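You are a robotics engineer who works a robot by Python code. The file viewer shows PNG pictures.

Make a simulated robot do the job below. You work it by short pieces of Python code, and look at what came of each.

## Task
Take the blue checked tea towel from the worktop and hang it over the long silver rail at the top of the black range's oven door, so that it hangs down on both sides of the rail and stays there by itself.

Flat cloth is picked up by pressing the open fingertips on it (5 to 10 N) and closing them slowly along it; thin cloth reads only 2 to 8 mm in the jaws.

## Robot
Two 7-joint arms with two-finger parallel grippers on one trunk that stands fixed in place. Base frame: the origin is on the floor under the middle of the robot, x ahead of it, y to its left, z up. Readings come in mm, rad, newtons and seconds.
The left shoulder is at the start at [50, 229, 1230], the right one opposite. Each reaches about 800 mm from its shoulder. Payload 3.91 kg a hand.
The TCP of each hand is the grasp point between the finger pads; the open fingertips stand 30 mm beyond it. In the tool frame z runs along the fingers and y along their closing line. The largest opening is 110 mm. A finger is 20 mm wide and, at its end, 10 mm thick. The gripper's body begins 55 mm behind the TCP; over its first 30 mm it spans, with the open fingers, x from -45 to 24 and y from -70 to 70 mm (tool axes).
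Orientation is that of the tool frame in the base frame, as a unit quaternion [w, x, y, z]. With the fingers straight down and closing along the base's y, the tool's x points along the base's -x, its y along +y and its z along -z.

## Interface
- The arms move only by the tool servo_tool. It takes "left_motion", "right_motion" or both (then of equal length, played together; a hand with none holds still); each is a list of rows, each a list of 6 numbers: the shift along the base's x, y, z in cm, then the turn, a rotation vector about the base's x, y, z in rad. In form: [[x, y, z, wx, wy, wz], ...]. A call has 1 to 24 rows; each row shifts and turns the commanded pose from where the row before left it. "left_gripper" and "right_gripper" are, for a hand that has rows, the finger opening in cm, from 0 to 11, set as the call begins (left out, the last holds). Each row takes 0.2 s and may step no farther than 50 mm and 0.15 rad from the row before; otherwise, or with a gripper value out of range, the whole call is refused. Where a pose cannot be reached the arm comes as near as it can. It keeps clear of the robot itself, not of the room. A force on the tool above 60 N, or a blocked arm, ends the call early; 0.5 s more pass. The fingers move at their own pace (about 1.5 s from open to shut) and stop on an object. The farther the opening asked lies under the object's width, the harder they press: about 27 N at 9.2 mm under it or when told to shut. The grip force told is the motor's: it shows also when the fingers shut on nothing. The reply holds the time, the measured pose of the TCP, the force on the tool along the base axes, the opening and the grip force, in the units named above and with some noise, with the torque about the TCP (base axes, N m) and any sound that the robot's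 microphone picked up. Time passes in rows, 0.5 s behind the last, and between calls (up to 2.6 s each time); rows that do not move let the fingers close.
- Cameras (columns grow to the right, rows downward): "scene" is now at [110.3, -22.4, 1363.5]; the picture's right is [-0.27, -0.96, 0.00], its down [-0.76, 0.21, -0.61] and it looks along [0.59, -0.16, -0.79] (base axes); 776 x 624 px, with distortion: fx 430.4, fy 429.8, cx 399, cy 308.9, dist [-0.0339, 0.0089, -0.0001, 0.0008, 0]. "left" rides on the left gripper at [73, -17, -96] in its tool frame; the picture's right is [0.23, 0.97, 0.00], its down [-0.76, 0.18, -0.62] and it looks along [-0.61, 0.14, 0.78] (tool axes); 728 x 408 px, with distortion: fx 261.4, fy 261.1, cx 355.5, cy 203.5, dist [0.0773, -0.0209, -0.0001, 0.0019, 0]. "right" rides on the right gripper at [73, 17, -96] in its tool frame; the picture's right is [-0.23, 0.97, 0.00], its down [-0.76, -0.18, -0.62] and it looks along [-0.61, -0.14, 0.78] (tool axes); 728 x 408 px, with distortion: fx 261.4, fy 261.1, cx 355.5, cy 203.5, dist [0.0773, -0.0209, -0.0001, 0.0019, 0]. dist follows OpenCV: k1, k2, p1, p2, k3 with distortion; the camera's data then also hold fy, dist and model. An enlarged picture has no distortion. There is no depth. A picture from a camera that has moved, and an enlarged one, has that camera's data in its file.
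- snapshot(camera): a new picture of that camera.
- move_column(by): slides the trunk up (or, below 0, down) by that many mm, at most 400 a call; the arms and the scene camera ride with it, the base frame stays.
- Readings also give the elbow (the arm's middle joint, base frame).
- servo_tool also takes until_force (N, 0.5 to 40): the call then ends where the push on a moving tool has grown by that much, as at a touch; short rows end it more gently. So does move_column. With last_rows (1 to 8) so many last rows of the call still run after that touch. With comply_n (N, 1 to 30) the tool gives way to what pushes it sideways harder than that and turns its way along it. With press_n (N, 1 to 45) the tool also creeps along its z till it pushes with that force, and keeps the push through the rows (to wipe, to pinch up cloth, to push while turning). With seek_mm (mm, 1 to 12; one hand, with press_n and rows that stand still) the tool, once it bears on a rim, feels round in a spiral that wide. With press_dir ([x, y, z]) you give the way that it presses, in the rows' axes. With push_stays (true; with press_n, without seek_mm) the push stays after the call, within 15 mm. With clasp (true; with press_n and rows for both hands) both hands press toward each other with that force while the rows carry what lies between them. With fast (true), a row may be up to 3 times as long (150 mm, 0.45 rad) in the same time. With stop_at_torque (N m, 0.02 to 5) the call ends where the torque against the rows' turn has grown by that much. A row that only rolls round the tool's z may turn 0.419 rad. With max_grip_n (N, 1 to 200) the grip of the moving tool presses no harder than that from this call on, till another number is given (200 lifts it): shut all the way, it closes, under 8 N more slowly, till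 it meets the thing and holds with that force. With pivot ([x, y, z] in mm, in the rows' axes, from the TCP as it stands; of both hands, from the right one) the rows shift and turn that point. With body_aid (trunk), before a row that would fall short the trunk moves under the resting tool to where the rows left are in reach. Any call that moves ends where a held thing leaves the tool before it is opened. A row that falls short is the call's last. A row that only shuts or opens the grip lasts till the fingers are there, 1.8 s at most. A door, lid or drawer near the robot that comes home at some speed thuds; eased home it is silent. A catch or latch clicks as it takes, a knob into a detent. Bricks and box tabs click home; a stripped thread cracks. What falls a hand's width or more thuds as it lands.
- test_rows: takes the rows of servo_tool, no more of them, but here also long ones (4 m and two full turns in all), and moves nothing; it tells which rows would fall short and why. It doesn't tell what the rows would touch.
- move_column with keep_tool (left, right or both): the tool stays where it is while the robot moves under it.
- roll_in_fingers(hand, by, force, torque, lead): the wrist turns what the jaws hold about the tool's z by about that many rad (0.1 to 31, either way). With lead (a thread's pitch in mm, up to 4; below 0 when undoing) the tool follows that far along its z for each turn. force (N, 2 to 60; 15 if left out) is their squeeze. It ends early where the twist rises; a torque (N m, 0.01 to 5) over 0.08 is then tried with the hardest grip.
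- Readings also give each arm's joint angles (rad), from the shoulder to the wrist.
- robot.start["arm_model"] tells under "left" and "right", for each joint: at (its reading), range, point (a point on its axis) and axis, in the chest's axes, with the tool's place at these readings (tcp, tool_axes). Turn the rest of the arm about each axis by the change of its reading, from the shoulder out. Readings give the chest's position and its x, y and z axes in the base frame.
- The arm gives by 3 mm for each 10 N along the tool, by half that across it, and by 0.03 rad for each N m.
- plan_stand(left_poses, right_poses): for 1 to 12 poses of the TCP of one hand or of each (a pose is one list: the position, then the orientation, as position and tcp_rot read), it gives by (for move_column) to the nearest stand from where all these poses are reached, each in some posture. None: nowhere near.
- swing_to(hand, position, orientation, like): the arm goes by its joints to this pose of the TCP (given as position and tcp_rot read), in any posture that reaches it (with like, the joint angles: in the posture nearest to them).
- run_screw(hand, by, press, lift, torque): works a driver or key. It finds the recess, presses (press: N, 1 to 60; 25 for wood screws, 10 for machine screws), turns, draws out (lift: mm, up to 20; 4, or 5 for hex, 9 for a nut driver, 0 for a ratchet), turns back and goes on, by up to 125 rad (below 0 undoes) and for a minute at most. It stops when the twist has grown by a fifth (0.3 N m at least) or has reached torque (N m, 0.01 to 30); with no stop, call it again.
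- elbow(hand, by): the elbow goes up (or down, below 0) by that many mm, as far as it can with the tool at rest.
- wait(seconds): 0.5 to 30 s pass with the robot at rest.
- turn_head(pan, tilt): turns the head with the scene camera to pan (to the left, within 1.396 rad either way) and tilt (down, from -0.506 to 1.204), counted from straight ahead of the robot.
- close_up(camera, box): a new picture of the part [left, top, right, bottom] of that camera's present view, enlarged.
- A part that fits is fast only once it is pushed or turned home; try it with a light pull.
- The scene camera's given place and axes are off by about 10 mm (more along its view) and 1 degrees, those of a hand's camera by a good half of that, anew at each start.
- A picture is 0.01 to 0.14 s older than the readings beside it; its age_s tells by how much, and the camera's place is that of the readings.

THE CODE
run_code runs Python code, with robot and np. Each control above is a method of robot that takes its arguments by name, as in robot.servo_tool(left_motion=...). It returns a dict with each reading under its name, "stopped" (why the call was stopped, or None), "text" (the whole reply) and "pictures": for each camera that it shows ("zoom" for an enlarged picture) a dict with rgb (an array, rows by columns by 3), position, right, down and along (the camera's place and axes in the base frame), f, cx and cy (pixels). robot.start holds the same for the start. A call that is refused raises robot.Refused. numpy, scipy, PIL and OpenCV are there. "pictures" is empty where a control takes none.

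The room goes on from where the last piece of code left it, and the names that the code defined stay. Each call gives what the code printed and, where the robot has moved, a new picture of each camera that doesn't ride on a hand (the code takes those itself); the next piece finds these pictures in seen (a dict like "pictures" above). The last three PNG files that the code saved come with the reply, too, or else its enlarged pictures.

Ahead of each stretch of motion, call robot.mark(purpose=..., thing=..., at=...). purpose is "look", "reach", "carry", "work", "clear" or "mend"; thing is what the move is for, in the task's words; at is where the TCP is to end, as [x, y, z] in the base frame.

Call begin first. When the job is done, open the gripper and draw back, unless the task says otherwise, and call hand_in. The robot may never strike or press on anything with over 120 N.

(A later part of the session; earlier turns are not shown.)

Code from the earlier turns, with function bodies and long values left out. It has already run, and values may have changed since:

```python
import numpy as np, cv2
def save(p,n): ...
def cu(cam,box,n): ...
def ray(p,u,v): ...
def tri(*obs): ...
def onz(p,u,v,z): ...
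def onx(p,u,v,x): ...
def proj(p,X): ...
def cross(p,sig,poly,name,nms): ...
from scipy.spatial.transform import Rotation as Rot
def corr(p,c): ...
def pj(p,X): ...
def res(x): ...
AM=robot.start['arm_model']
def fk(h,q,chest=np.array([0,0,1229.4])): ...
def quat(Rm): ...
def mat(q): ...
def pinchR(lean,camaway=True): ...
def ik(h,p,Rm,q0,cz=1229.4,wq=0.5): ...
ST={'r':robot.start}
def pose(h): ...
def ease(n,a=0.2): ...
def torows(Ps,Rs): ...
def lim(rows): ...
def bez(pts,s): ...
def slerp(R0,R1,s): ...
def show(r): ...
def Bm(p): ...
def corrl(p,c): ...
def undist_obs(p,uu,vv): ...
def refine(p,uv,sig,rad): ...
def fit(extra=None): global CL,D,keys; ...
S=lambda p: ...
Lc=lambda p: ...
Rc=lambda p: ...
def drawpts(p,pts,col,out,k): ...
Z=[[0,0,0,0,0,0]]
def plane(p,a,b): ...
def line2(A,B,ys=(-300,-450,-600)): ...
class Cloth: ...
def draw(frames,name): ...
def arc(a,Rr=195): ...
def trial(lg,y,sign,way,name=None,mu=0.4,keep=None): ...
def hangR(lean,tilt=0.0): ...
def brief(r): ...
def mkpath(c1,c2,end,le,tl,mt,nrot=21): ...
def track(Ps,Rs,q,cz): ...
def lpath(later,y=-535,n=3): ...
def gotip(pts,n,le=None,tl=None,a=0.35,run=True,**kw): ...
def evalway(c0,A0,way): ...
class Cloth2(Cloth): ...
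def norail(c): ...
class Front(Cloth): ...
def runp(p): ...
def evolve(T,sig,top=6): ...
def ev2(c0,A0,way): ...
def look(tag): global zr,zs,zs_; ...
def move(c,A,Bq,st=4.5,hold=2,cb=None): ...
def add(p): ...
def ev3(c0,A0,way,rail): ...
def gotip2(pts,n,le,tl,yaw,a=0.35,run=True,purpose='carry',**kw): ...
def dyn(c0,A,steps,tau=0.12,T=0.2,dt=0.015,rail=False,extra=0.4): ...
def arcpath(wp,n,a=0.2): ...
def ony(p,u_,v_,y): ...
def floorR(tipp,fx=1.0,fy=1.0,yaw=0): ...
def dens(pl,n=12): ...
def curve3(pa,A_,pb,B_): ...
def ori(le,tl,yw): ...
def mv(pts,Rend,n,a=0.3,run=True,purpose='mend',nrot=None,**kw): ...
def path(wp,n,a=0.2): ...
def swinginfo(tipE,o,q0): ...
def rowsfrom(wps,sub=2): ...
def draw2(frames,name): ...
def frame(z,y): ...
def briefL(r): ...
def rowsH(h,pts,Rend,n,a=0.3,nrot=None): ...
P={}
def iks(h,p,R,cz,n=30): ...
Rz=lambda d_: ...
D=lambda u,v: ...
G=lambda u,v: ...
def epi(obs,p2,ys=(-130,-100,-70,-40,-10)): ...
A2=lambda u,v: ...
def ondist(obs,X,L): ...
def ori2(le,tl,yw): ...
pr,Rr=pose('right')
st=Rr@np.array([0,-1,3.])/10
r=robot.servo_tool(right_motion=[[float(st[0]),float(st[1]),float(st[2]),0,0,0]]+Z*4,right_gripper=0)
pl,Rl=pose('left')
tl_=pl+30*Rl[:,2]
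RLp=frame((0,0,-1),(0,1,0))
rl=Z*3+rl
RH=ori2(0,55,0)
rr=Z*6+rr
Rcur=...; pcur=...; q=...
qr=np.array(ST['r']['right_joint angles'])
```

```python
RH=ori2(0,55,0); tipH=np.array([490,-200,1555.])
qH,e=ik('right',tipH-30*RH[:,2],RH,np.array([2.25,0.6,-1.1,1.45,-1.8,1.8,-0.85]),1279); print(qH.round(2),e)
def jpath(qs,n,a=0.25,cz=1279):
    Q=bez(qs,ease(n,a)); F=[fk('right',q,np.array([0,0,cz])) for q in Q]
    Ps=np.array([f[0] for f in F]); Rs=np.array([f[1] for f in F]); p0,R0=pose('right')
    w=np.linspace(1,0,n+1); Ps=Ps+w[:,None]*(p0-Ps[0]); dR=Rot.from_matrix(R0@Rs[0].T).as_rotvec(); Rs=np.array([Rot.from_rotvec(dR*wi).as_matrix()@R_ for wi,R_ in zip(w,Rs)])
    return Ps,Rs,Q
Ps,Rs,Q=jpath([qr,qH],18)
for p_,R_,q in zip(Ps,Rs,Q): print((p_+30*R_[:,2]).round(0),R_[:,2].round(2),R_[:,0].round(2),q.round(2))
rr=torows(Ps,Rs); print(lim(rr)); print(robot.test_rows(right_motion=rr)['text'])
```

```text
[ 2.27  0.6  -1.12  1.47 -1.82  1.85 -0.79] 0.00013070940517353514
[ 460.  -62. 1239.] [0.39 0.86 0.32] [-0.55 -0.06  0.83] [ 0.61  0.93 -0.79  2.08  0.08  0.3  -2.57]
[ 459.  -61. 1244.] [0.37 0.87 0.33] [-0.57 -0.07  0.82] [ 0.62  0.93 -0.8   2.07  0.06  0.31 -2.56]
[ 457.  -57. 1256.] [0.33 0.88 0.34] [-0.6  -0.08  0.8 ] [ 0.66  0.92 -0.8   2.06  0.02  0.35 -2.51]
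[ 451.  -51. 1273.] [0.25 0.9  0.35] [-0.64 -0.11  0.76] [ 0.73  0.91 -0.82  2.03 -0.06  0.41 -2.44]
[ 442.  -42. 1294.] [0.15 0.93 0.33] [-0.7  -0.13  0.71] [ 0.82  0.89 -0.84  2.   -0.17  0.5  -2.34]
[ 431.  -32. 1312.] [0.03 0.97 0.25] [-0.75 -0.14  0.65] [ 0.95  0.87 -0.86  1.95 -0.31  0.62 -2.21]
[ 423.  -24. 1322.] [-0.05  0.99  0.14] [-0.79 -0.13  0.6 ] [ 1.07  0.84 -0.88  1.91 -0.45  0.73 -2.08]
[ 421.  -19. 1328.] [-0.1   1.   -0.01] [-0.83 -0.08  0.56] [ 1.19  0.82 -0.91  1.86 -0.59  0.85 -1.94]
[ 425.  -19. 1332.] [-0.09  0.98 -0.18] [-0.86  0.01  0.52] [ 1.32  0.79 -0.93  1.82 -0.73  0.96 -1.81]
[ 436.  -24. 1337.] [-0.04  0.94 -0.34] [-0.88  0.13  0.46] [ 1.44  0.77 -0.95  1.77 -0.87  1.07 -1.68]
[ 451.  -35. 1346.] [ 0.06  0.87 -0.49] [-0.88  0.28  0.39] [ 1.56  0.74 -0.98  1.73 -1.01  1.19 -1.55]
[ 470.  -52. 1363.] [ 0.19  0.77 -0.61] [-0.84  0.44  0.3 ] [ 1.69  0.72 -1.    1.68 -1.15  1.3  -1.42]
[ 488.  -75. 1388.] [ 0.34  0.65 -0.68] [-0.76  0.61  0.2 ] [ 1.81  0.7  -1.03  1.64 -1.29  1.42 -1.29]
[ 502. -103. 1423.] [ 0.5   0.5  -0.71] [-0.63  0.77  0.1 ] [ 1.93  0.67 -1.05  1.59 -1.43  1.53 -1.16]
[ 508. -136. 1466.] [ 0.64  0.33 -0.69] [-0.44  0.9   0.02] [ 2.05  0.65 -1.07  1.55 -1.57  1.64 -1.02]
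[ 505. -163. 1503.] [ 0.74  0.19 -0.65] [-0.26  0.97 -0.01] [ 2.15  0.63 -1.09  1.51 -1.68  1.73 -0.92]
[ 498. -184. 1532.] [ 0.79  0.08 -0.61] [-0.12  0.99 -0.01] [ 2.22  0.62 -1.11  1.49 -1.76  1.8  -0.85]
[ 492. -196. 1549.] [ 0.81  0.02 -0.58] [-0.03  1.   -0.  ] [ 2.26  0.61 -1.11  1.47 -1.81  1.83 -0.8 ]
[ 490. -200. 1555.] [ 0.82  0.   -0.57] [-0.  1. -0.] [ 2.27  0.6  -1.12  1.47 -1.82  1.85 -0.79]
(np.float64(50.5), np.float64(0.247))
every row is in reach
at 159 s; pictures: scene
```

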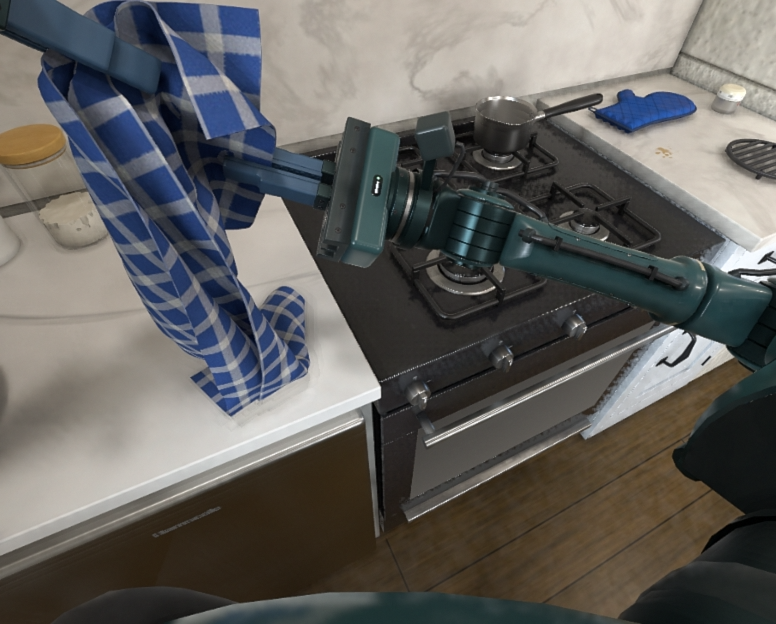

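```python
pl,Rl=pose('left'); tl_=pl+30*Rl[:,2]
rl,Pl=rowsH('left',[tl_-150*Rl[:,2],(300,350,1330),(225,430,1170)],RLp,20,a=0.25)
rl=Z*3+rl; print(lim(rl)); t=robot.test_rows(left_motion=rl)['text']; print(t)
if 'every row' in t:
    robot.mark(purpose='clear',thing='blue checked tea towel',at=[float(v) for v in Pl[-1]])
    r=robot.servo_tool(left_motion=rl,left_gripper=5.0); briefL(r); brief(r)
    P['right']=robot.snapshot(camera='right')['pictures']['right']; save(P['right'],'/tmp/right.png')
```

```text
(np.float64(40.7), np.float64(0.084))
every row is in reach
Ltip [ 224.8  429.  1170.3] F [-0.2, 0.0, -0.3] grip 50.3 0.0 q [1.562, 1.929, -1.11, 2.293, -1.265, 1.899, -2.726] elbow [-44.1, 528.7, 1286.8] None
tip [ 460.5  -60.9 1239.8] F [0.7, 1.2, -0.2] grip 2.9 27.2 q [0.611, 0.937, -0.794, 2.082, 0.079, 0.293, -2.569] elbow [173.3, -472.3, 1125.3] None []
at 165 s; pictures: scene, right.png
```

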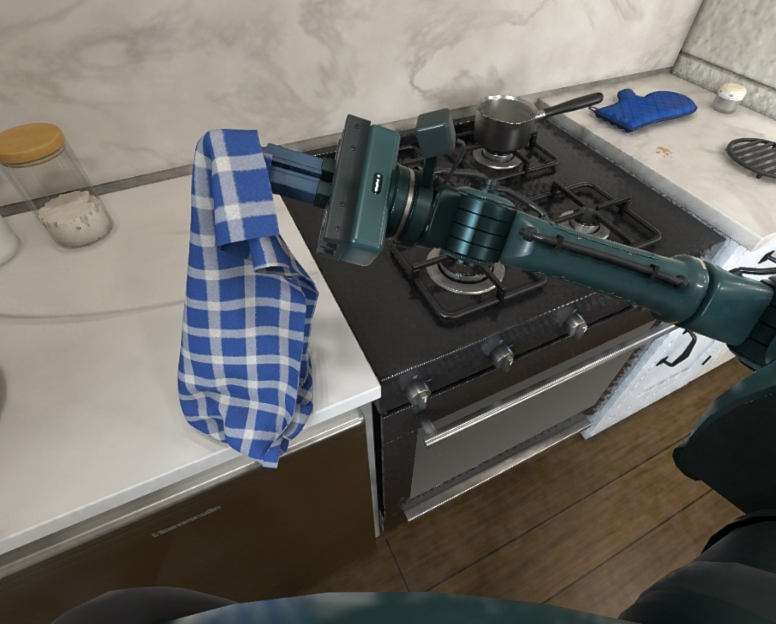

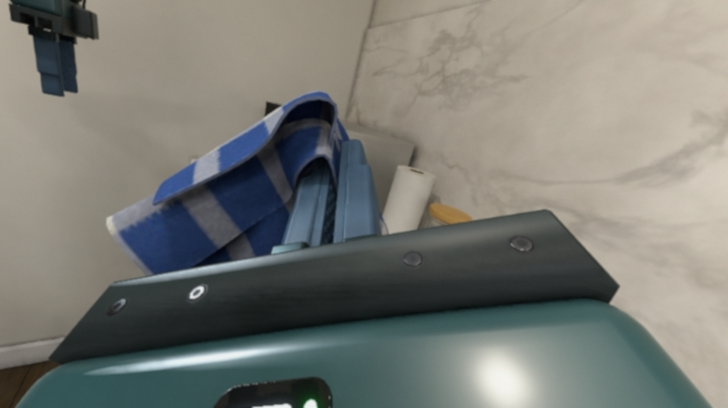

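```python
def rbez(Rl_,s):
    out=[]
    for si in s:
        L=list(Rl_)
        while len(L)>1: L=[slerp(a_,b_,si) for a_,b_ in zip(L[:-1],L[1:])]
        out.append(L[0])
    return np.array(out)
def plan(pts,Rl_,n,a=0.2,ar=0.12):
    p0,R0=pose('right'); tips=bez([p0+30*R0[:,2]]+pts,ease(n,a)); Rs=rbez([R0]+Rl_,ease(n,ar)); Pr=tips-30*Rs[:,:,2]; return tips,Pr,Rs,torows(Pr,Rs)
def show(tips,Pr,Rs,cz=1279,step=2):
    q=np.array(ST['r']['right_joint angles'])
    for i,(t_,p_,R_) in enumerate(zip(tips,Pr,Rs)):
        q,e=ik('right',p_,R_,q,cz)
        if i%step==0 or i==len(tips)-1: print(t_.round(0),R_[:,2].round(2),q.round(2),round(e,1),fk('right',q,np.array([0,0,cz]))[2][3].round(0))
Rv=frame((0.1,0.75,-0.65),(0.95,0,0.2))
tips,Pr,Rs,rr=plan([(480,-70,1330),tipH],[Rv,RH],24)
show(tips,Pr,Rs); print(lim(rr)); t=robot.test_rows(right_motion=rr)['text']; print(t)
```

```text
[ 460.  -61. 1240.] [0.39 0.86 0.32] [ 0.61  0.93 -0.8   2.08  0.08  0.29 -2.57] 0.0 [ 173. -470. 1126.]
[ 461.  -61. 1244.] [0.39 0.89 0.25] [ 0.73  1.   -0.89  2.1   0.07  0.26 -2.48] 0.0 [ 180. -481. 1153.]
[ 464.  -63. 1256.] [0.38 0.92 0.08] [ 1.18  1.12 -1.26  2.12 -0.02  0.22 -2.18] 0.0 [ 192. -501. 1228.]
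[ 467.  -69. 1278.] [ 0.38  0.92 -0.1 ] [ 1.79  1.14 -1.75  2.1  -0.22  0.24 -1.76] 0.0 [ 193. -503. 1307.]
[ 471.  -76. 1304.] [ 0.38  0.89 -0.26] [ 2.23  1.07 -2.07  2.05 -0.38  0.34 -1.42] 0.0 [ 184. -493. 1372.]
[ 474.  -87. 1332.] [ 0.4   0.82 -0.41] [ 2.5   0.98 -2.23  1.98 -0.47  0.48 -1.2 ] 0.0 [ 171. -477. 1421.]
[ 478. -100. 1364.] [ 0.43  0.73 -0.53] [ 2.67  0.88 -2.29  1.89 -0.52  0.64 -1.08] 0.0 [ 157. -458. 1459.]
[ 481. -116. 1398.] [ 0.48  0.62 -0.62] [ 2.79  0.78 -2.33  1.78 -0.56  0.79 -1.01] 0.0 [ 142. -437. 1490.]
[ 483. -134. 1435.] [ 0.54  0.5  -0.68] [ 2.88  0.69 -2.35  1.67 -0.61  0.93 -0.97] 0.0 [ 127. -415. 1515.]
[ 486. -155. 1475.] [ 0.62  0.35 -0.7 ] [ 2.96  0.6  -2.37  1.57 -0.67  1.04 -0.97] 0.0 [ 112. -393. 1536.]
[ 488. -178. 1517.] [ 0.71  0.2  -0.68] [ 2.97  0.57 -2.3   1.47 -0.85  1.17 -0.93] 0.0 [ 110. -383. 1542.]
[ 490. -194. 1545.] [ 0.79  0.05 -0.61] [ 2.97  0.55 -2.22  1.46 -1.06  1.23 -0.87] 0.0 [ 109. -378. 1545.]
[ 490. -200. 1555.] [ 0.82  0.   -0.57] [ 2.97  0.55 -2.2   1.47 -1.14  1.25 -0.84] 0.0 [ 109. -378. 1545.]
(np.float64(22.9), np.float64(0.099))
every row is in reach
at 165 s; pictures: scene
```

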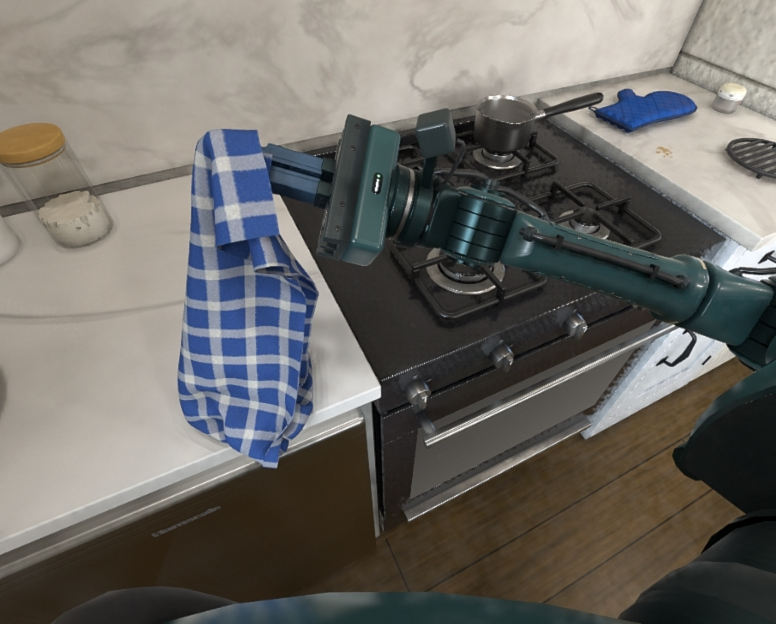

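```python
tips,Pr,Rs,rr=plan([(485,-60,1300),tipH],[Rv,RH],20)
print(lim(rr)); t=robot.test_rows(right_motion=rr)['text']; print(t)
if 'every row' in t:
    robot.mark(purpose='carry',thing='blue checked tea towel',at=[float(v) for v in Pr[-1]])
    r=robot.servo_tool(right_motion=rr); brief(r)
    for c_ in ['left','right']:
        P[c_]=robot.snapshot(camera=c_)['pictures'][c_]; save(P[c_],f'/tmp/{c_}.png')
```

```text
(np.float64(30.3), np.float64(0.121))
every row is in reach
tip [ 490.5 -200.6 1556.3] F [0.4, -0.1, 0.1] grip 2.9 27.6 q [2.698, 0.648, -1.768, 1.464, -1.424, 1.491, -0.775] elbow [165.9, -398.0, 1511.3] None []
at 171 s; pictures: scene, left.png, right.png
```

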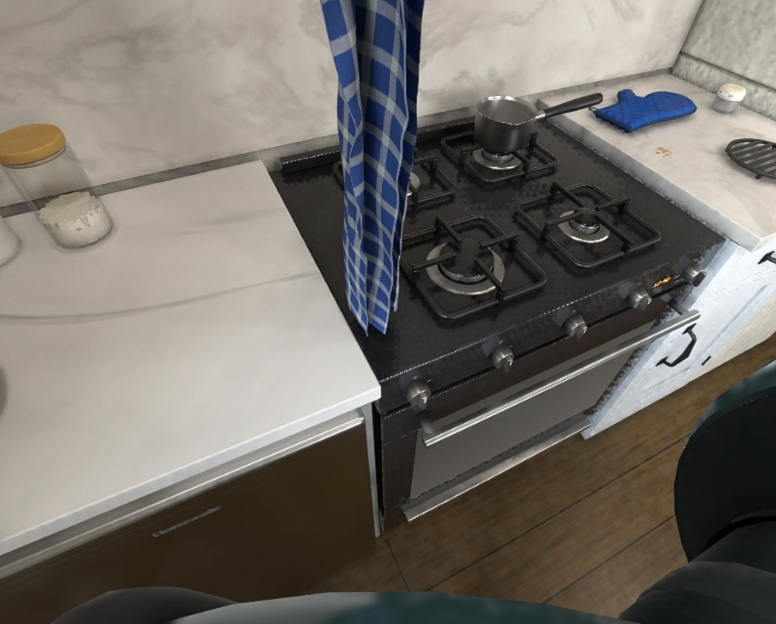

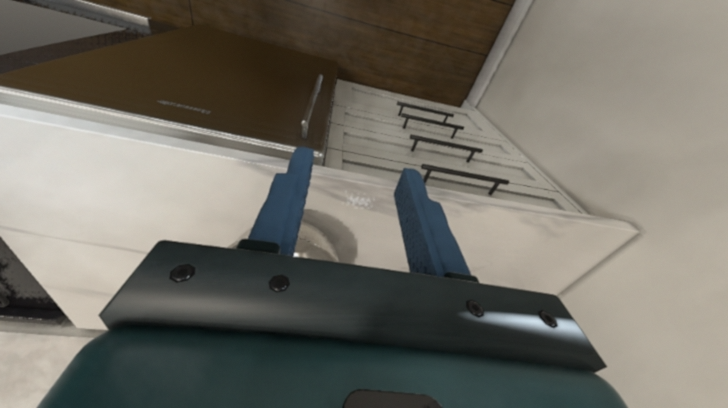

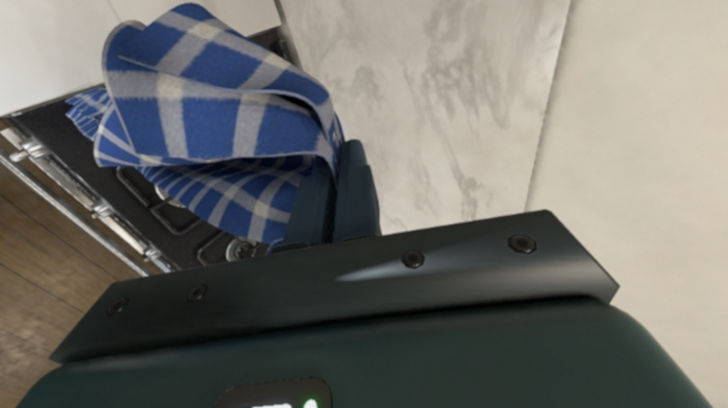

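```python
a=cu('scene',[300,180,460,350],'/tmp/a.png'); b=cu('scene',[270,0,490,200],'/tmp/b.png'); g=cu('right',[40,0,380,270],'/tmp/g.png')
```

```text
/tmp/a.png (628, 776, 3) {'position': array([ 108.8,  -38.3, 1417.4]), 'right': array([-0.434, -0.901,  0.   ]), 'down': array([-0.677,  0.326, -0.66 ]), 'along': array([ 0.595, -0.287, -0.751]), 'f': 1582.3, 'cx': 458.3, 'cy': 476.8, 'age_s': 0.03}
/tmp/b.png (628, 776, 3) {'position': array([ 108.8,  -38.3, 1417.4]), 'right': array([-0.434, -0.901,  0.   ]), 'down': array([-0.677,  0.326, -0.66 ]), 'along': array([ 0.595, -0.287, -0.751]), 'f': 1314.8, 'cx': 448.0, 'cy': 962.4, 'age_s': 0.042}
/tmp/g.png (409, 728, 3) {'position': array([ 397.2, -127.7, 1639.5]), 'right': array([ 0.561, -0.227,  0.796]), 'down': array([-0.61 , -0.763,  0.213]), 'along': array([ 0.559, -0.605, -0.567]), 'f': 407.0, 'cx': 550.8, 'cy': 305.5, 'age_s': 0.04}
at 175 s; pictures: a.png, b.png, g.png
```

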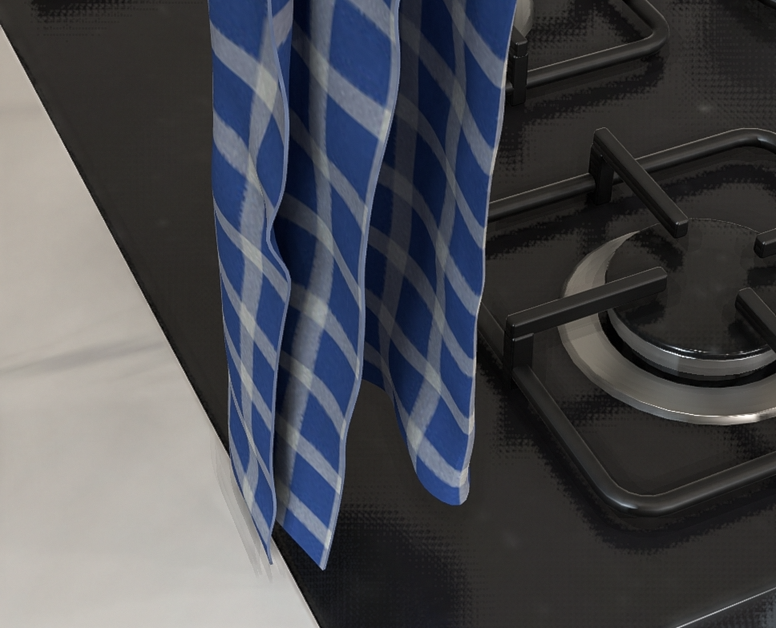

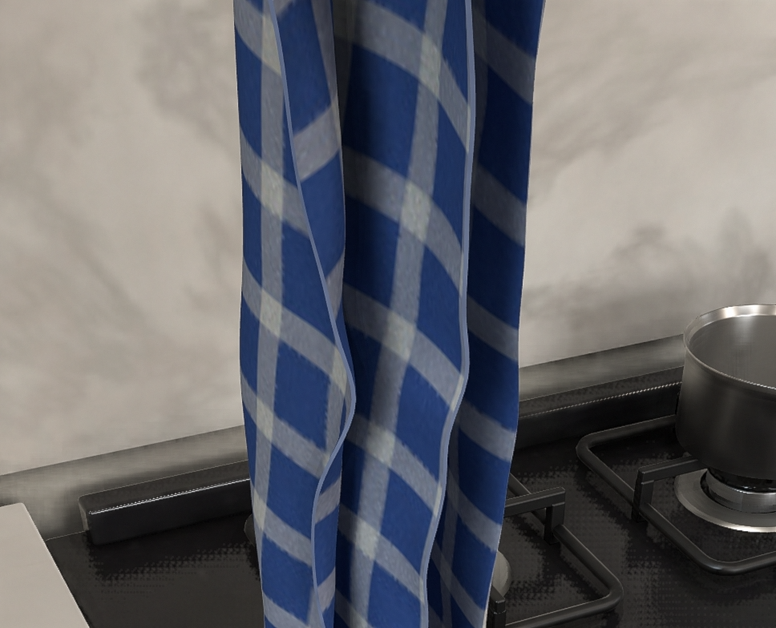

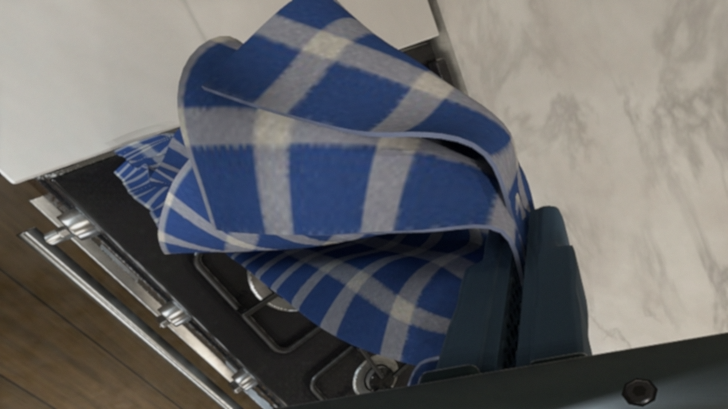

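```python
print(tri((S(a),271,565),(Rc(g),113,153)),tri((S(a),323,570),(Rc(g),115,172)))
for uv in [(271,565),(323,570),(465,500),(445,503),(415,470),(385,395),(362,380),(235,480)]:
    print(uv,onz(S(a),*uv,930),onz(S(a),*uv,945))
def oriY(lam,rot=0,yw=0):  # fingers lean toward +y by lam, camera on robot side; rot about -y
    R=frame((0,np.sin(np.radians(lam)),-np.cos(np.radians(lam))),(0,np.cos(np.radians(lam)),np.sin(np.radians(lam))))
    return Rz(yw)@Rot.from_rotvec([0,-np.radians(rot),0]).as_matrix()@R
print(oriY(55).round(2), (Rz(90)@ori2(0,55,0)).round(2))
for y in (-440,-290):
  for tip,o,cz_ in [((360,y,1555),(55,0),1279),((360,y,1405),(55,0),1279),((360,y,1405),(35,0),1279),((480,y,1405),(55,0),1279),((480,y,1405),(35,0),1279),((480,y,1405),(45,20),1279),((430,y,1000),(35,0),1279),((400,y,860),(35,10),1279),((260,y,742),(35,20),1279),((260,y,742),(35,45),1100),((330,y,450),(35,45),900),((345,y,450),(45,90),783)]:
    R=oriY(*o); q,e=ik('right',np.array(tip)-30*R[:,2],R,np.array([1.5,0.8,-1.3,1.3,-1.0,1.2,-1.8]),cz_); print(tip,o,cz_,q.round(2),round(e,1),fk('right',q,np.array([0,0,cz_]))[2][3].round(0))
```

```text
(array([ 484.9, -159.5,  935. ]), [5.8, 5.8]) (array([ 473.4, -176.8,  936. ]), [6.3, 6.3])
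(271, 565) [ 490.2 -155.1  930. ] [ 478.8 -151.7  945. ]
(323, 570) [ 479.3 -172.3  930. ] [ 468.3 -168.4  945. ]
(465, 500) [ 487.8 -237.5  930. ] [ 476.5 -231.5  945. ]
(445, 503) [ 489.8 -229.5  930. ] [ 478.4 -223.8  945. ]
(415, 470) [ 510.9 -226.1  930. ] [ 498.8 -220.5  945. ]
(385, 395) [ 554.9 -232.6  930. ] [ 541.5 -226.8  945. ]
(362, 380) [ 567.2 -227.3  930. ] [ 553.4 -221.7  945. ]
(235, 480) [ 536.9 -158.   930. ] [ 524.1 -154.6  945. ]
[[-1.    0.    0.  ]
 [ 0.    0.57  0.82]
 [ 0.    0.82 -0.57]] [[-1.    0.    0.  ]
 [ 0.    0.57  0.82]
 [ 0.    0.82 -0.57]]
(360, -440, 1555) (55, 0) 1279 [ 2.94  0.95 -2.57  0.78 -0.06  2.01 -2.77] 60.7 [ 105. -474. 1462.]
(360, -440, 1405) (55, 0) 1279 [ 2.88  1.18 -2.57  1.05 -0.29  2.01 -2.94] 12.8 [  99. -512. 1398.]
(360, -440, 1405) (35, 0) 1279 [ 2.94  1.07 -2.57  1.12 -0.55  2.01 -2.97] 15.4 [  97. -496. 1430.]
(480, -440, 1405) (55, 0) 1279 [ 2.29  0.95 -2.06  0.6  -0.37  2.01 -3.  ] 34.3 [ 202. -471. 1401.]
(480, -440, 1405) (35, 0) 1279 [ 2.39  0.89 -2.04  0.69 -0.71  2.01 -3.  ] 35.2 [ 200. -458. 1426.]
(480, -440, 1405) (45, 20) 1279 [ 1.95  1.04 -1.05  0.83 -1.09  2.01 -3.  ] 16.4 [ 205. -488. 1352.]
(430, -440, 1000) (35, 0) 1279 [ 0.39  1.02 -0.08  1.39 -1.57  1.8  -3.  ] 30.5 [ 131. -493. 1136.]
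(400, -440, 860) (35, 10) 1279 [ 0.03  1.19 -0.33  1.56 -1.57  1.09 -3.  ] 68.6 [  73. -515. 1159.]
(260, -440, 742) (35, 20) 1279 [ 1.06  1.19 -2.55  1.24 -2.58 -0.75 -1.87] 0.0 [ 150. -513. 1203.]
(260, -440, 742) (35, 45) 1100 [ 0.61  1.82 -1.78  1.77 -2.73 -0.74 -2.15] 0.0 [  14. -534. 1144.]
(330, -440, 450) (35, 45) 900 [ 0.89  1.43 -2.09  1.41 -2.58 -0.76 -2.18] 0.0 [  91. -534.  855.]
(345, -440, 450) (45, 90) 783 [ 0.68  1.41 -1.91  1.27 -2.35 -1.43 -2.79] 0.0 [  87. -532.  726.]
(360, -290, 1555) (55, 0) 1279 [ 2.5   0.9  -1.6   0.94 -0.38  2.01 -2.32] 0.0 [ 175. -460. 1445.]
(360, -290, 1405) (55, 0) 1279 [ 1.75  1.24 -0.92  1.54 -0.6   1.81 -2.3 ] 0.0 [ 161. -518. 1311.]
(360, -290, 1405) (35, 0) 1279 [ 2.05  1.11 -1.15  1.5  -0.77  2.01 -2.25] 0.0 [ 183. -499. 1357.]
(480, -290, 1405) (55, 0) 1279 [ 1.83  0.9  -1.03  1.01 -0.81  1.92 -2.52] 0.0 [ 247. -461. 1341.]
(480, -290, 1405) (35, 0) 1279 [ 2.12  0.81 -1.42  0.96 -0.89  2.01 -2.6 ] 0.0 [ 244. -439. 1400.]
(480, -290, 1405) (45, 20) 1279 [ 1.85  1.02 -1.03  1.28 -0.98  1.75 -2.67] 0.0 [ 218. -484. 1338.]
(430, -290, 1000) (35, 0) 1279 [ 1.19  1.27 -1.42  1.69 -1.1   1.17 -2.9 ] 0.0 [ 154. -519. 1241.]
(400, -290, 860) (35, 10) 1279 [ 0.16  1.07 -0.54  1.7  -1.57  1.01 -3.  ] 11.7 [  92. -497. 1127.]
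(260, -290, 742) (35, 20) 1279 [ 0.97  1.18 -2.33  1.67 -2.24 -0.29 -2.28] 0.0 [ 151. -510. 1193.]
(260, -290, 742) (35, 45) 1100 [ 0.87  1.75 -2.04  2.22 -2.18 -0.31 -2.81] 0.0 [  14. -537. 1118.]
(330, -290, 450) (35, 45) 900 [ 0.71  1.37 -1.88  1.83 -2.03 -0.38 -2.82] 0.0 [  98. -529.  836.]
(345, -290, 450) (45, 90) 783 [-0.28  1.34 -0.78  1.75 -2.48 -0.94 -3.  ] 0.0 [  40. -528.  698.]
at 175 s; pictures: none, as the robot has not moved
```

```python
def scan(seq,q=None):
    q=np.array(ST['r']['right_joint angles']) if q is None else q
    for tip,R,cz_ in seq:
        p=np.array(tip)-30*R[:,2]; best=None
        s=iks('right',p,R,cz_,n=25); s=s[(s[:,5]>0)&(s[:,1]<1.57)&(s[:,4]<0.5)] if len(s) else s
        if len(s)==0: print(tip,'none'); continue
        lo,hi=np.array(AM['right']['range']).T; mg=np.minimum(s[:,:7]-lo,hi-s[:,:7]).min(1); k=mg.argmax(); print(tip,cz_,s[k].round(2),'margin',mg[k].round(2))
for yw in (55,75):
    print('yaw',yw)
    scan([((355,-338,1555),ori2(0,55,yw),1279),((355,-338,1405),ori2(0,50,yw),1279),((480,-338,1405),ori2(0,50,yw),1279),((440,-338,1100),ori2(0,40,yw),1279),((400,-338,870),ori2(0,30,yw),1279),((260,-338,742),ori2(0,30,yw),1279),((260,-338,742),ori2(0,30,yw),1150),((300,-338,450),ori2(0,30,yw),900)])
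```

```text
yaw 55
(355, -338, 1555) 1279 [   2.51    1.12   -1.32    1.25   -0.85    1.85   -1.83  135.06 -500.19 1404.44] margin 0.16
(355, -338, 1405) 1279 [   2.33    1.49   -1.41    1.76   -0.85    1.64   -1.9    80.15 -536.45 1311.92] margin 0.37
(480, -338, 1405) 1279 [   2.17    1.21   -1.47    1.39   -0.92    1.53   -2.1   155.14 -511.57 1353.93] margin 0.47
(440, -338, 1100) 1279 [   1.49    1.57   -1.52    1.92   -1.13    0.99   -2.32   70.71 -538.98 1278.27] margin 0.59
(400, -338, 870) 1279 [   0.49    1.36   -1.08    1.79   -1.51    0.64   -2.34   96.91 -528.54 1211.25] margin 0.66
(260, -338, 742) 1279 [   0.7     1.32   -1.93    1.73    0.09    0.03    2.25  105.7  -524.84 1202.25] margin 0.64
(260, -338, 742) 1150 [  -0.76    0.66    0.45    2.13   -1.93    1.21   -2.59 -102.12 -425.53  963.58] margin 0.38
(300, -338, 450) 900 [   0.48    1.51   -1.42    1.95   -1.57    0.29   -2.34   70.96 -537.13  866.34] margin 0.57
yaw 75
(355, -338, 1555) 1279 [   2.95    0.94   -2.31    0.99   -0.22    1.89   -2.41  101.09 -470.71 1467.37] margin 0.02
(355, -338, 1405) 1279 [   1.8     1.35   -0.9     1.56   -0.74    1.84   -2.16  127.33 -528.26 1310.29] margin 0.16
(480, -338, 1405) 1279 [   1.9     1.02   -1.08    1.09   -0.93    1.86   -2.39  214.35 -484.41 1344.37] margin 0.14
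(440, -338, 1100) 1279 [   0.52    1.28   -0.34    1.71   -1.19    1.44   -2.61  113.68 -523.98 1205.2 ] margin 0.39
(400, -338, 870) 1279 [   0.17    1.14   -0.5     1.65   -1.53    1.08   -2.79   90.05 -506.75 1145.71] margin 0.21
(260, -338, 742) 1279 [   1.19    1.19   -2.49    1.64    0.03    0.22    2.18  162.12 -512.05 1217.15] margin 0.08
(260, -338, 742) 1150 [   2.97    1.47    2.39    2.03   -1.13    0.43   -3.     67.62 -538.76 1165.99] margin 0.0
(300, -338, 450) 900 [  -0.13    1.39   -0.63    1.83   -1.36    0.65   -2.9    57.22 -532.11  832.25] margin 0.1
at 175 s; pictures: none, as the robot has not moved
```

```python
R1=ori2(0,50,68)
tips,Pr,Rs,rr=plan([(380,-270,1570),(350,-335,1540),(355,-338,1400)],[R1],20,a=0.3,ar=0.3)
show(tips,Pr,Rs); print(lim(rr)); t=robot.test_rows(right_motion=rr)['text']; print(t)
if 'every row' in t:
    robot.mark(purpose='carry',thing='blue checked tea towel',at=[float(v) for v in Pr[-1]])
    r=robot.servo_tool(right_motion=rr); brief(r)
    P['right']=robot.snapshot(camera='right')['pictures']['right']; save(P['right'],'/tmp/right.png')
    a=cu('scene',[380,290,560,470],'/tmp/a.png')
```

```text
[ 491. -201. 1556.] [ 0.82  0.   -0.57] [ 2.7   0.65 -1.77  1.46 -1.42  1.49 -0.78] 0.0 [ 165. -401. 1511.]
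[ 483. -206. 1557.] [ 0.82  0.03 -0.58] [ 2.71  0.68 -1.76  1.48 -1.41  1.49 -0.81] 0.0 [ 161. -408. 1507.]
[ 461. -220. 1559.] [ 0.81  0.09 -0.58] [ 2.72  0.76 -1.72  1.52 -1.36  1.51 -0.9 ] 0.0 [ 149. -429. 1495.]
[ 430. -244. 1558.] [ 0.78  0.2  -0.59] [ 2.74  0.89 -1.67  1.56 -1.26  1.54 -1.06] 0.0 [ 135. -457. 1472.]
[ 401. -271. 1551.] [ 0.73  0.32 -0.6 ] [ 2.73  1.02 -1.61  1.57 -1.15  1.58 -1.25] 0.0 [ 123. -482. 1444.]
[ 379. -294. 1536.] [ 0.66  0.44 -0.61] [ 2.71  1.12 -1.58  1.56 -1.03  1.63 -1.45] 0.0 [ 114. -500. 1417.]
[ 365. -314. 1511.] [ 0.57  0.54 -0.62] [ 2.66  1.22 -1.56  1.56 -0.92  1.67 -1.64] 0.0 [ 108. -514. 1389.]
[ 357. -328. 1475.] [ 0.47  0.62 -0.63] [ 2.59  1.32 -1.57  1.58 -0.82  1.69 -1.83] 0.0 [ 101. -524. 1362.]
[ 355. -336. 1437.] [ 0.37  0.68 -0.64] [ 2.52  1.39 -1.6   1.61 -0.75  1.7  -2.  ] 0.0 [  94. -530. 1340.]
[ 355. -338. 1410.] [ 0.31  0.7  -0.64] [ 2.47  1.43 -1.62  1.63 -0.71  1.7  -2.12] 0.0 [  90. -533. 1328.]
[ 355. -338. 1400.] [ 0.29  0.71 -0.64] [ 2.46  1.44 -1.64  1.64 -0.7   1.7  -2.15] 0.0 [  88. -534. 1324.]
(np.float64(21.7), np.float64(0.085))
every row is in reach
tip [ 353.8 -337.4 1398. ] F [0.5, -0.4, -0.9] grip 2.9 26.8 q [2.295, 1.447, -1.459, 1.644, -0.719, 1.709, -2.138] elbow [92.3, -532.8, 1318.1] None []
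/tmp/a.png (628, 776, 3) {'position': array([ 108.7,  -38.3, 1416.9]), 'right': array([-0.434, -0.901,  0.   ]), 'down': array([-0.677,  0.326, -0.66 ]), 'along': array([ 0.595, -0.287, -0.751]), 'f': 1488.6, 'cx': 140.4, 'cy': 65.7, 'age_s': 0.021}
at 181 s; pictures: scene, right.png, a.png
```

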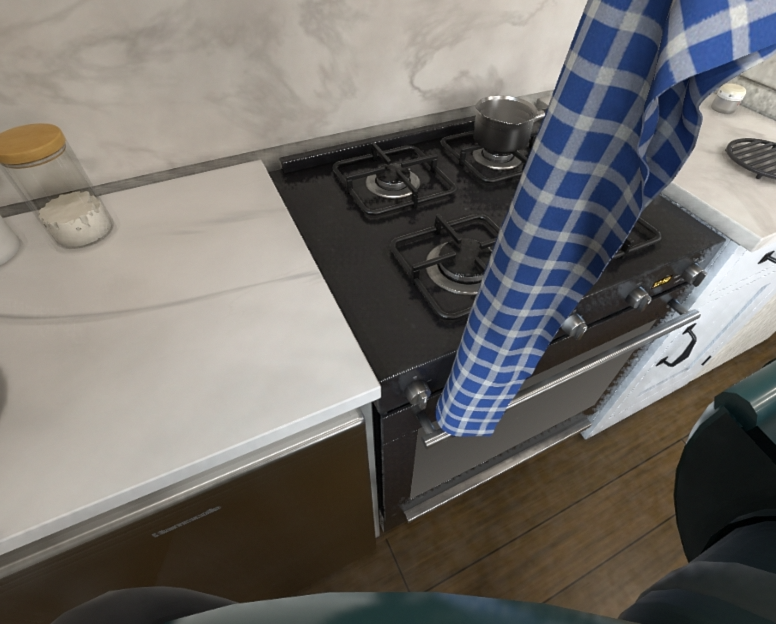

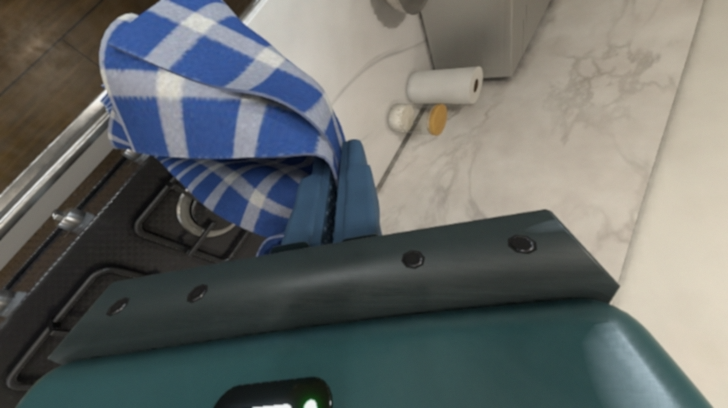

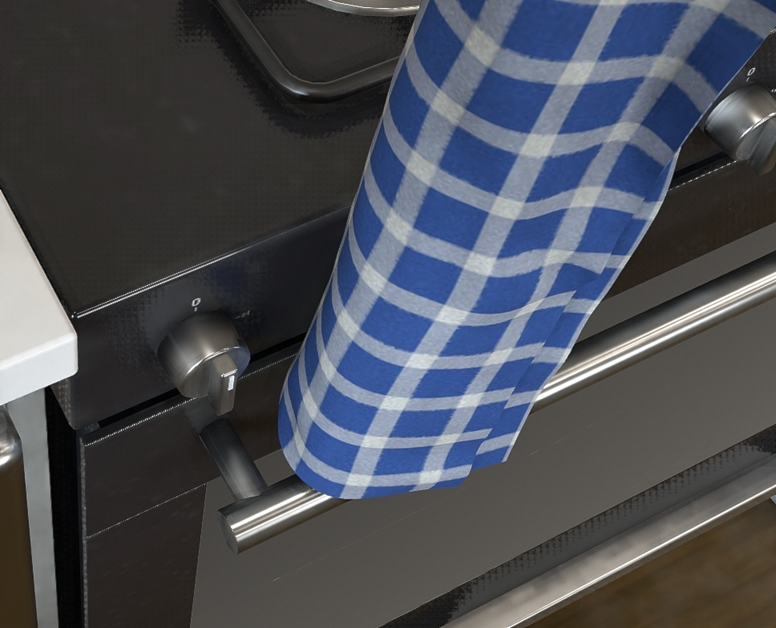

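```python
for uv in [(279,430),(298,478),(345,499),(400,492),(465,480),(510,462)]:
    print(uv,onz(S(a),*uv,765),onz(S(a),*uv,780))
print('post',onz(S(a),235,470,748),'rail end',onz(S(a),228,530,742))
a=cu('scene',[380,290,560,470],'/tmp/a.png')
```

```text
(279, 430) [ 392.4 -264.7  765. ] [ 386.2 -259.6  780. ]
(298, 478) [ 367.2 -260.6  765. ] [ 361.6 -255.6  780. ]
(345, 499) [ 348.8 -275.   765. ] [ 343.6 -269.7  780. ]
(400, 492) [ 340.7 -299.9  765. ] [ 335.7 -294.   780. ]
(465, 480) [ 332.6 -330.6  765. ] [ 327.7 -324.   780. ]
(510, 462) [ 331. -355.  765.] [ 326.2 -347.8  780. ]
post [ 390.3 -240.9  748. ] rail end [ 367.4 -225.2  742. ]
/tmp/a.png (628, 776, 3) {'position': array([ 108.7,  -38.3, 1416.9]), 'right': array([-0.434, -0.901,  0.   ]), 'down': array([-0.677,  0.326, -0.66 ]), 'along': array([ 0.595, -0.287, -0.751]), 'f': 1488.6, 'cx': 140.4, 'cy': 65.7, 'age_s': 0.034}
at 183 s; pictures: a.png
```

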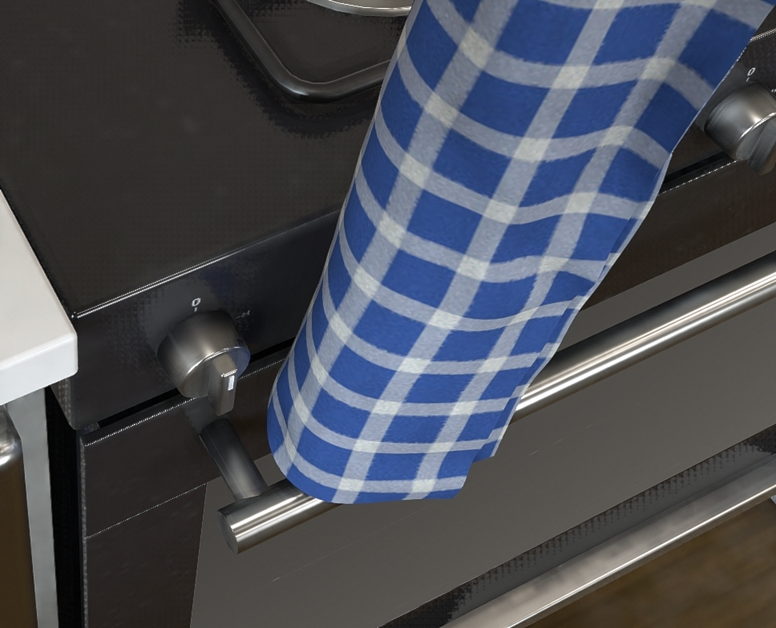

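```python
tips,Pr,Rs,rr=plan([(440,-342,1400),(520,-345,1392)],[ori2(0,50,68)],12,a=0.35)
print(lim(rr)); t=robot.test_rows(right_motion=rr)['text']; print(t)
if 'every row' in t:
    robot.mark(purpose='carry',thing='blue checked tea towel',at=[float(v) for v in Pr[-1]])
    r=robot.servo_tool(right_motion=rr); brief(r)
    P['right']=robot.snapshot(camera='right')['pictures']['right']; save(P['right'],'/tmp/right.png')
    a=cu('scene',[380,290,560,470],'/tmp/a.png')
```

```text
(np.float64(21.6), np.float64(0.001))
every row is in reach
tip [ 522.4 -346.1 1391.8] F [0.0, 1.0, -0.8] grip 2.9 26.9 q [2.166, 1.002, -1.628, 0.997, -0.75, 1.667, -2.496] elbow [204.6, -481.5, 1378.2] None []
/tmp/a.png (628, 776, 3) {'position': array([ 108.7,  -38.3, 1415.6]), 'right': array([-0.434, -0.901,  0.   ]), 'down': array([-0.677,  0.326, -0.66 ]), 'along': array([ 0.595, -0.287, -0.751]), 'f': 1488.6, 'cx': 140.4, 'cy': 65.7, 'age_s': 0.045}
at 187 s; pictures: scene, right.png, a.png
```

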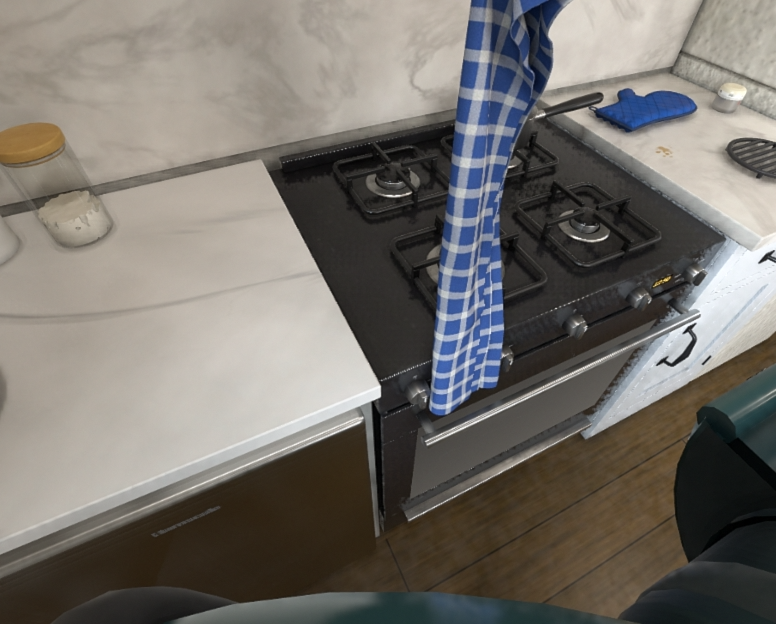

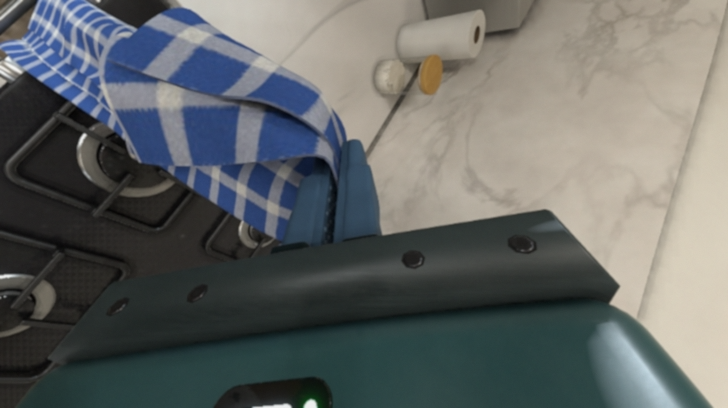

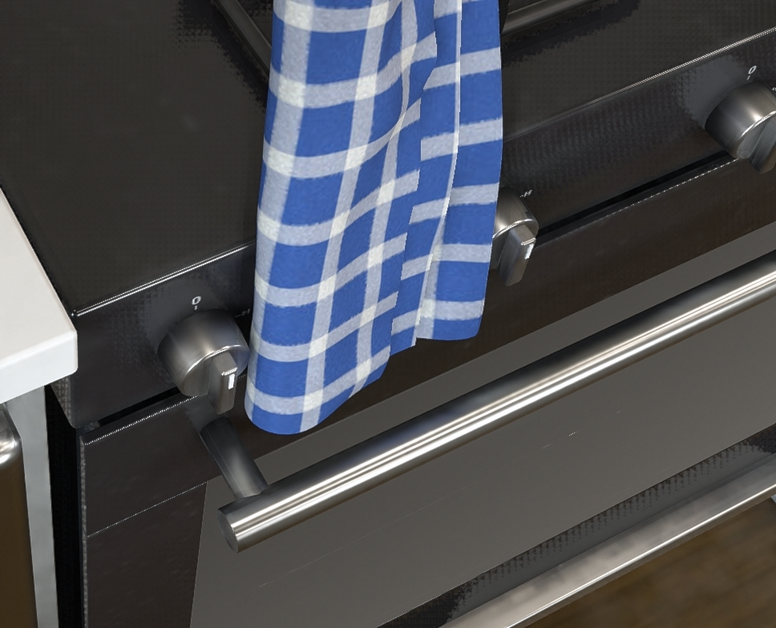

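```python
for uv in [(248,410),(262,430),(295,435),(340,408),(385,370),(415,343),(450,340),(478,332)]:
    print(uv,onz(S(a),*uv,765),onz(S(a),*uv,780),onz(S(a),*uv,795))
g=cu('right',[0,0,160,130],'/tmp/g.png')
```

```text
(248, 410) [ 407.5 -256.   765. ] [ 400.9 -251.1  780. ] [ 394.3 -246.3  795. ]
(262, 430) [ 395.4 -256.9  765. ] [ 389.1 -252.1  780. ] [ 382.7 -247.2  795. ]
(295, 435) [ 386.3 -269.8  765. ] [ 380.2 -264.7  780. ] [ 374.1 -259.5  795. ]
(340, 408) [ 389.3 -296.6  765. ] [ 383.1 -290.8  780. ] [ 376.9 -285.   795. ]
(385, 370) [ 397.5 -327.3  765. ] [ 391.2 -320.8  780. ] [ 384.8 -314.3  795. ]
(415, 343) [ 404. -349.  765.] [ 397.5 -342.   780. ] [ 391. -335.  795.]
(450, 340) [ 397.9 -365.8  765. ] [ 391.5 -358.4  780. ] [ 385.1 -351.   795. ]
(478, 332) [ 395.7 -381.1  765. ] [ 389.4 -373.4  780. ] [ 383.  -365.6  795. ]
/tmp/g.png (409, 728, 3) {'position': array([ 423. , -397.9, 1486.5]), 'right': array([0.445, 0.499, 0.744]), 'down': array([ 0.486, -0.832,  0.268]), 'along': array([ 0.752,  0.242, -0.613]), 'f': 861.6, 'cx': 1166.1, 'cy': 635.9, 'age_s': 0.043}
at 187 s; pictures: g.png
```

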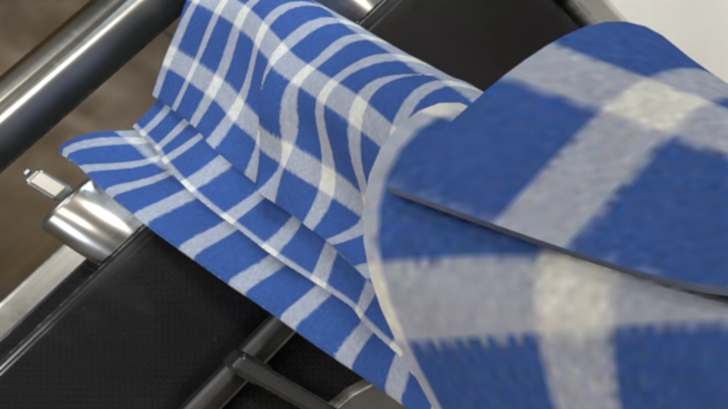

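```python
print(tri((S(a),384,368),(Rc(g),153,95)),tri((S(a),415,343),(Rc(g),135,127)),tri((S(a),478,332),(Rc(g),60,150)))
for uv in [(185,3),(170,50)]: print(onz(Rc(g),*uv,778))
print('rail back edge',onz(Rc(g),100,85,742),onz(Rc(g),5,172,742))
```

```text
(array([ 392.8, -321.4,  778.9]), [0.1, 0.1]) (array([ 396.4, -340.1,  783.4]), [0.5, 0.5]) (array([ 386.6, -369.2,  787.4]), [0.5, 0.5])
[ 378.1 -274.7  778. ]
[ 385.9 -298.   778. ]
rail back edge [ 377.4 -328.8  742. ] [ 378.2 -390.4  742. ]
at 187 s; pictures: none, as the robot has not moved
```

```python
tips,Pr,Rs,rr=plan([(522,-362,1375),(512,-360,1300)],[ori2(0,48,66)],9,a=0.35)
print(lim(rr)); t=robot.test_rows(right_motion=rr)['text']; print(t)
if 'every row' in t:
    robot.mark(purpose='carry',thing='blue checked tea towel',at=[float(v) for v in Pr[-1]])
    r=robot.servo_tool(right_motion=rr); brief(r)
    a=cu('scene',[380,290,560,470],'/tmp/a.png'); g=cu('right',[0,0,160,130],'/tmp/g.png')
```

```text
(np.float64(19.2), np.float64(0.006))
every row is in reach
tip [ 509.  -360.3 1302.2] F [-0.5, 0.6, -0.7] grip 2.9 27.0 q [2.04, 1.211, -1.665, 1.285, -0.789, 1.489, -2.531] elbow [165.7, -512.0, 1337.9] None []
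/tmp/a.png (628, 776, 3) {'position': array([ 108.6,  -38.3, 1419.4]), 'right': array([-0.434, -0.901, -0.   ]), 'down': array([-0.676,  0.326, -0.66 ]), 'along': array([ 0.595, -0.287, -0.751]), 'f': 1488.6, 'cx': 140.4, 'cy': 65.7, 'age_s': 0.042}
/tmp/g.png (409, 728, 3) {'position': array([ 411.3, -405.5, 1397.2]), 'right': array([0.474, 0.499, 0.726]), 'down': array([ 0.461, -0.843,  0.279]), 'along': array([ 0.751,  0.202, -0.629]), 'f': 861.6, 'cx': 1166.1, 'cy': 635.9, 'age_s': 0.042}
at 191 s; pictures: scene, a.png, g.png
```

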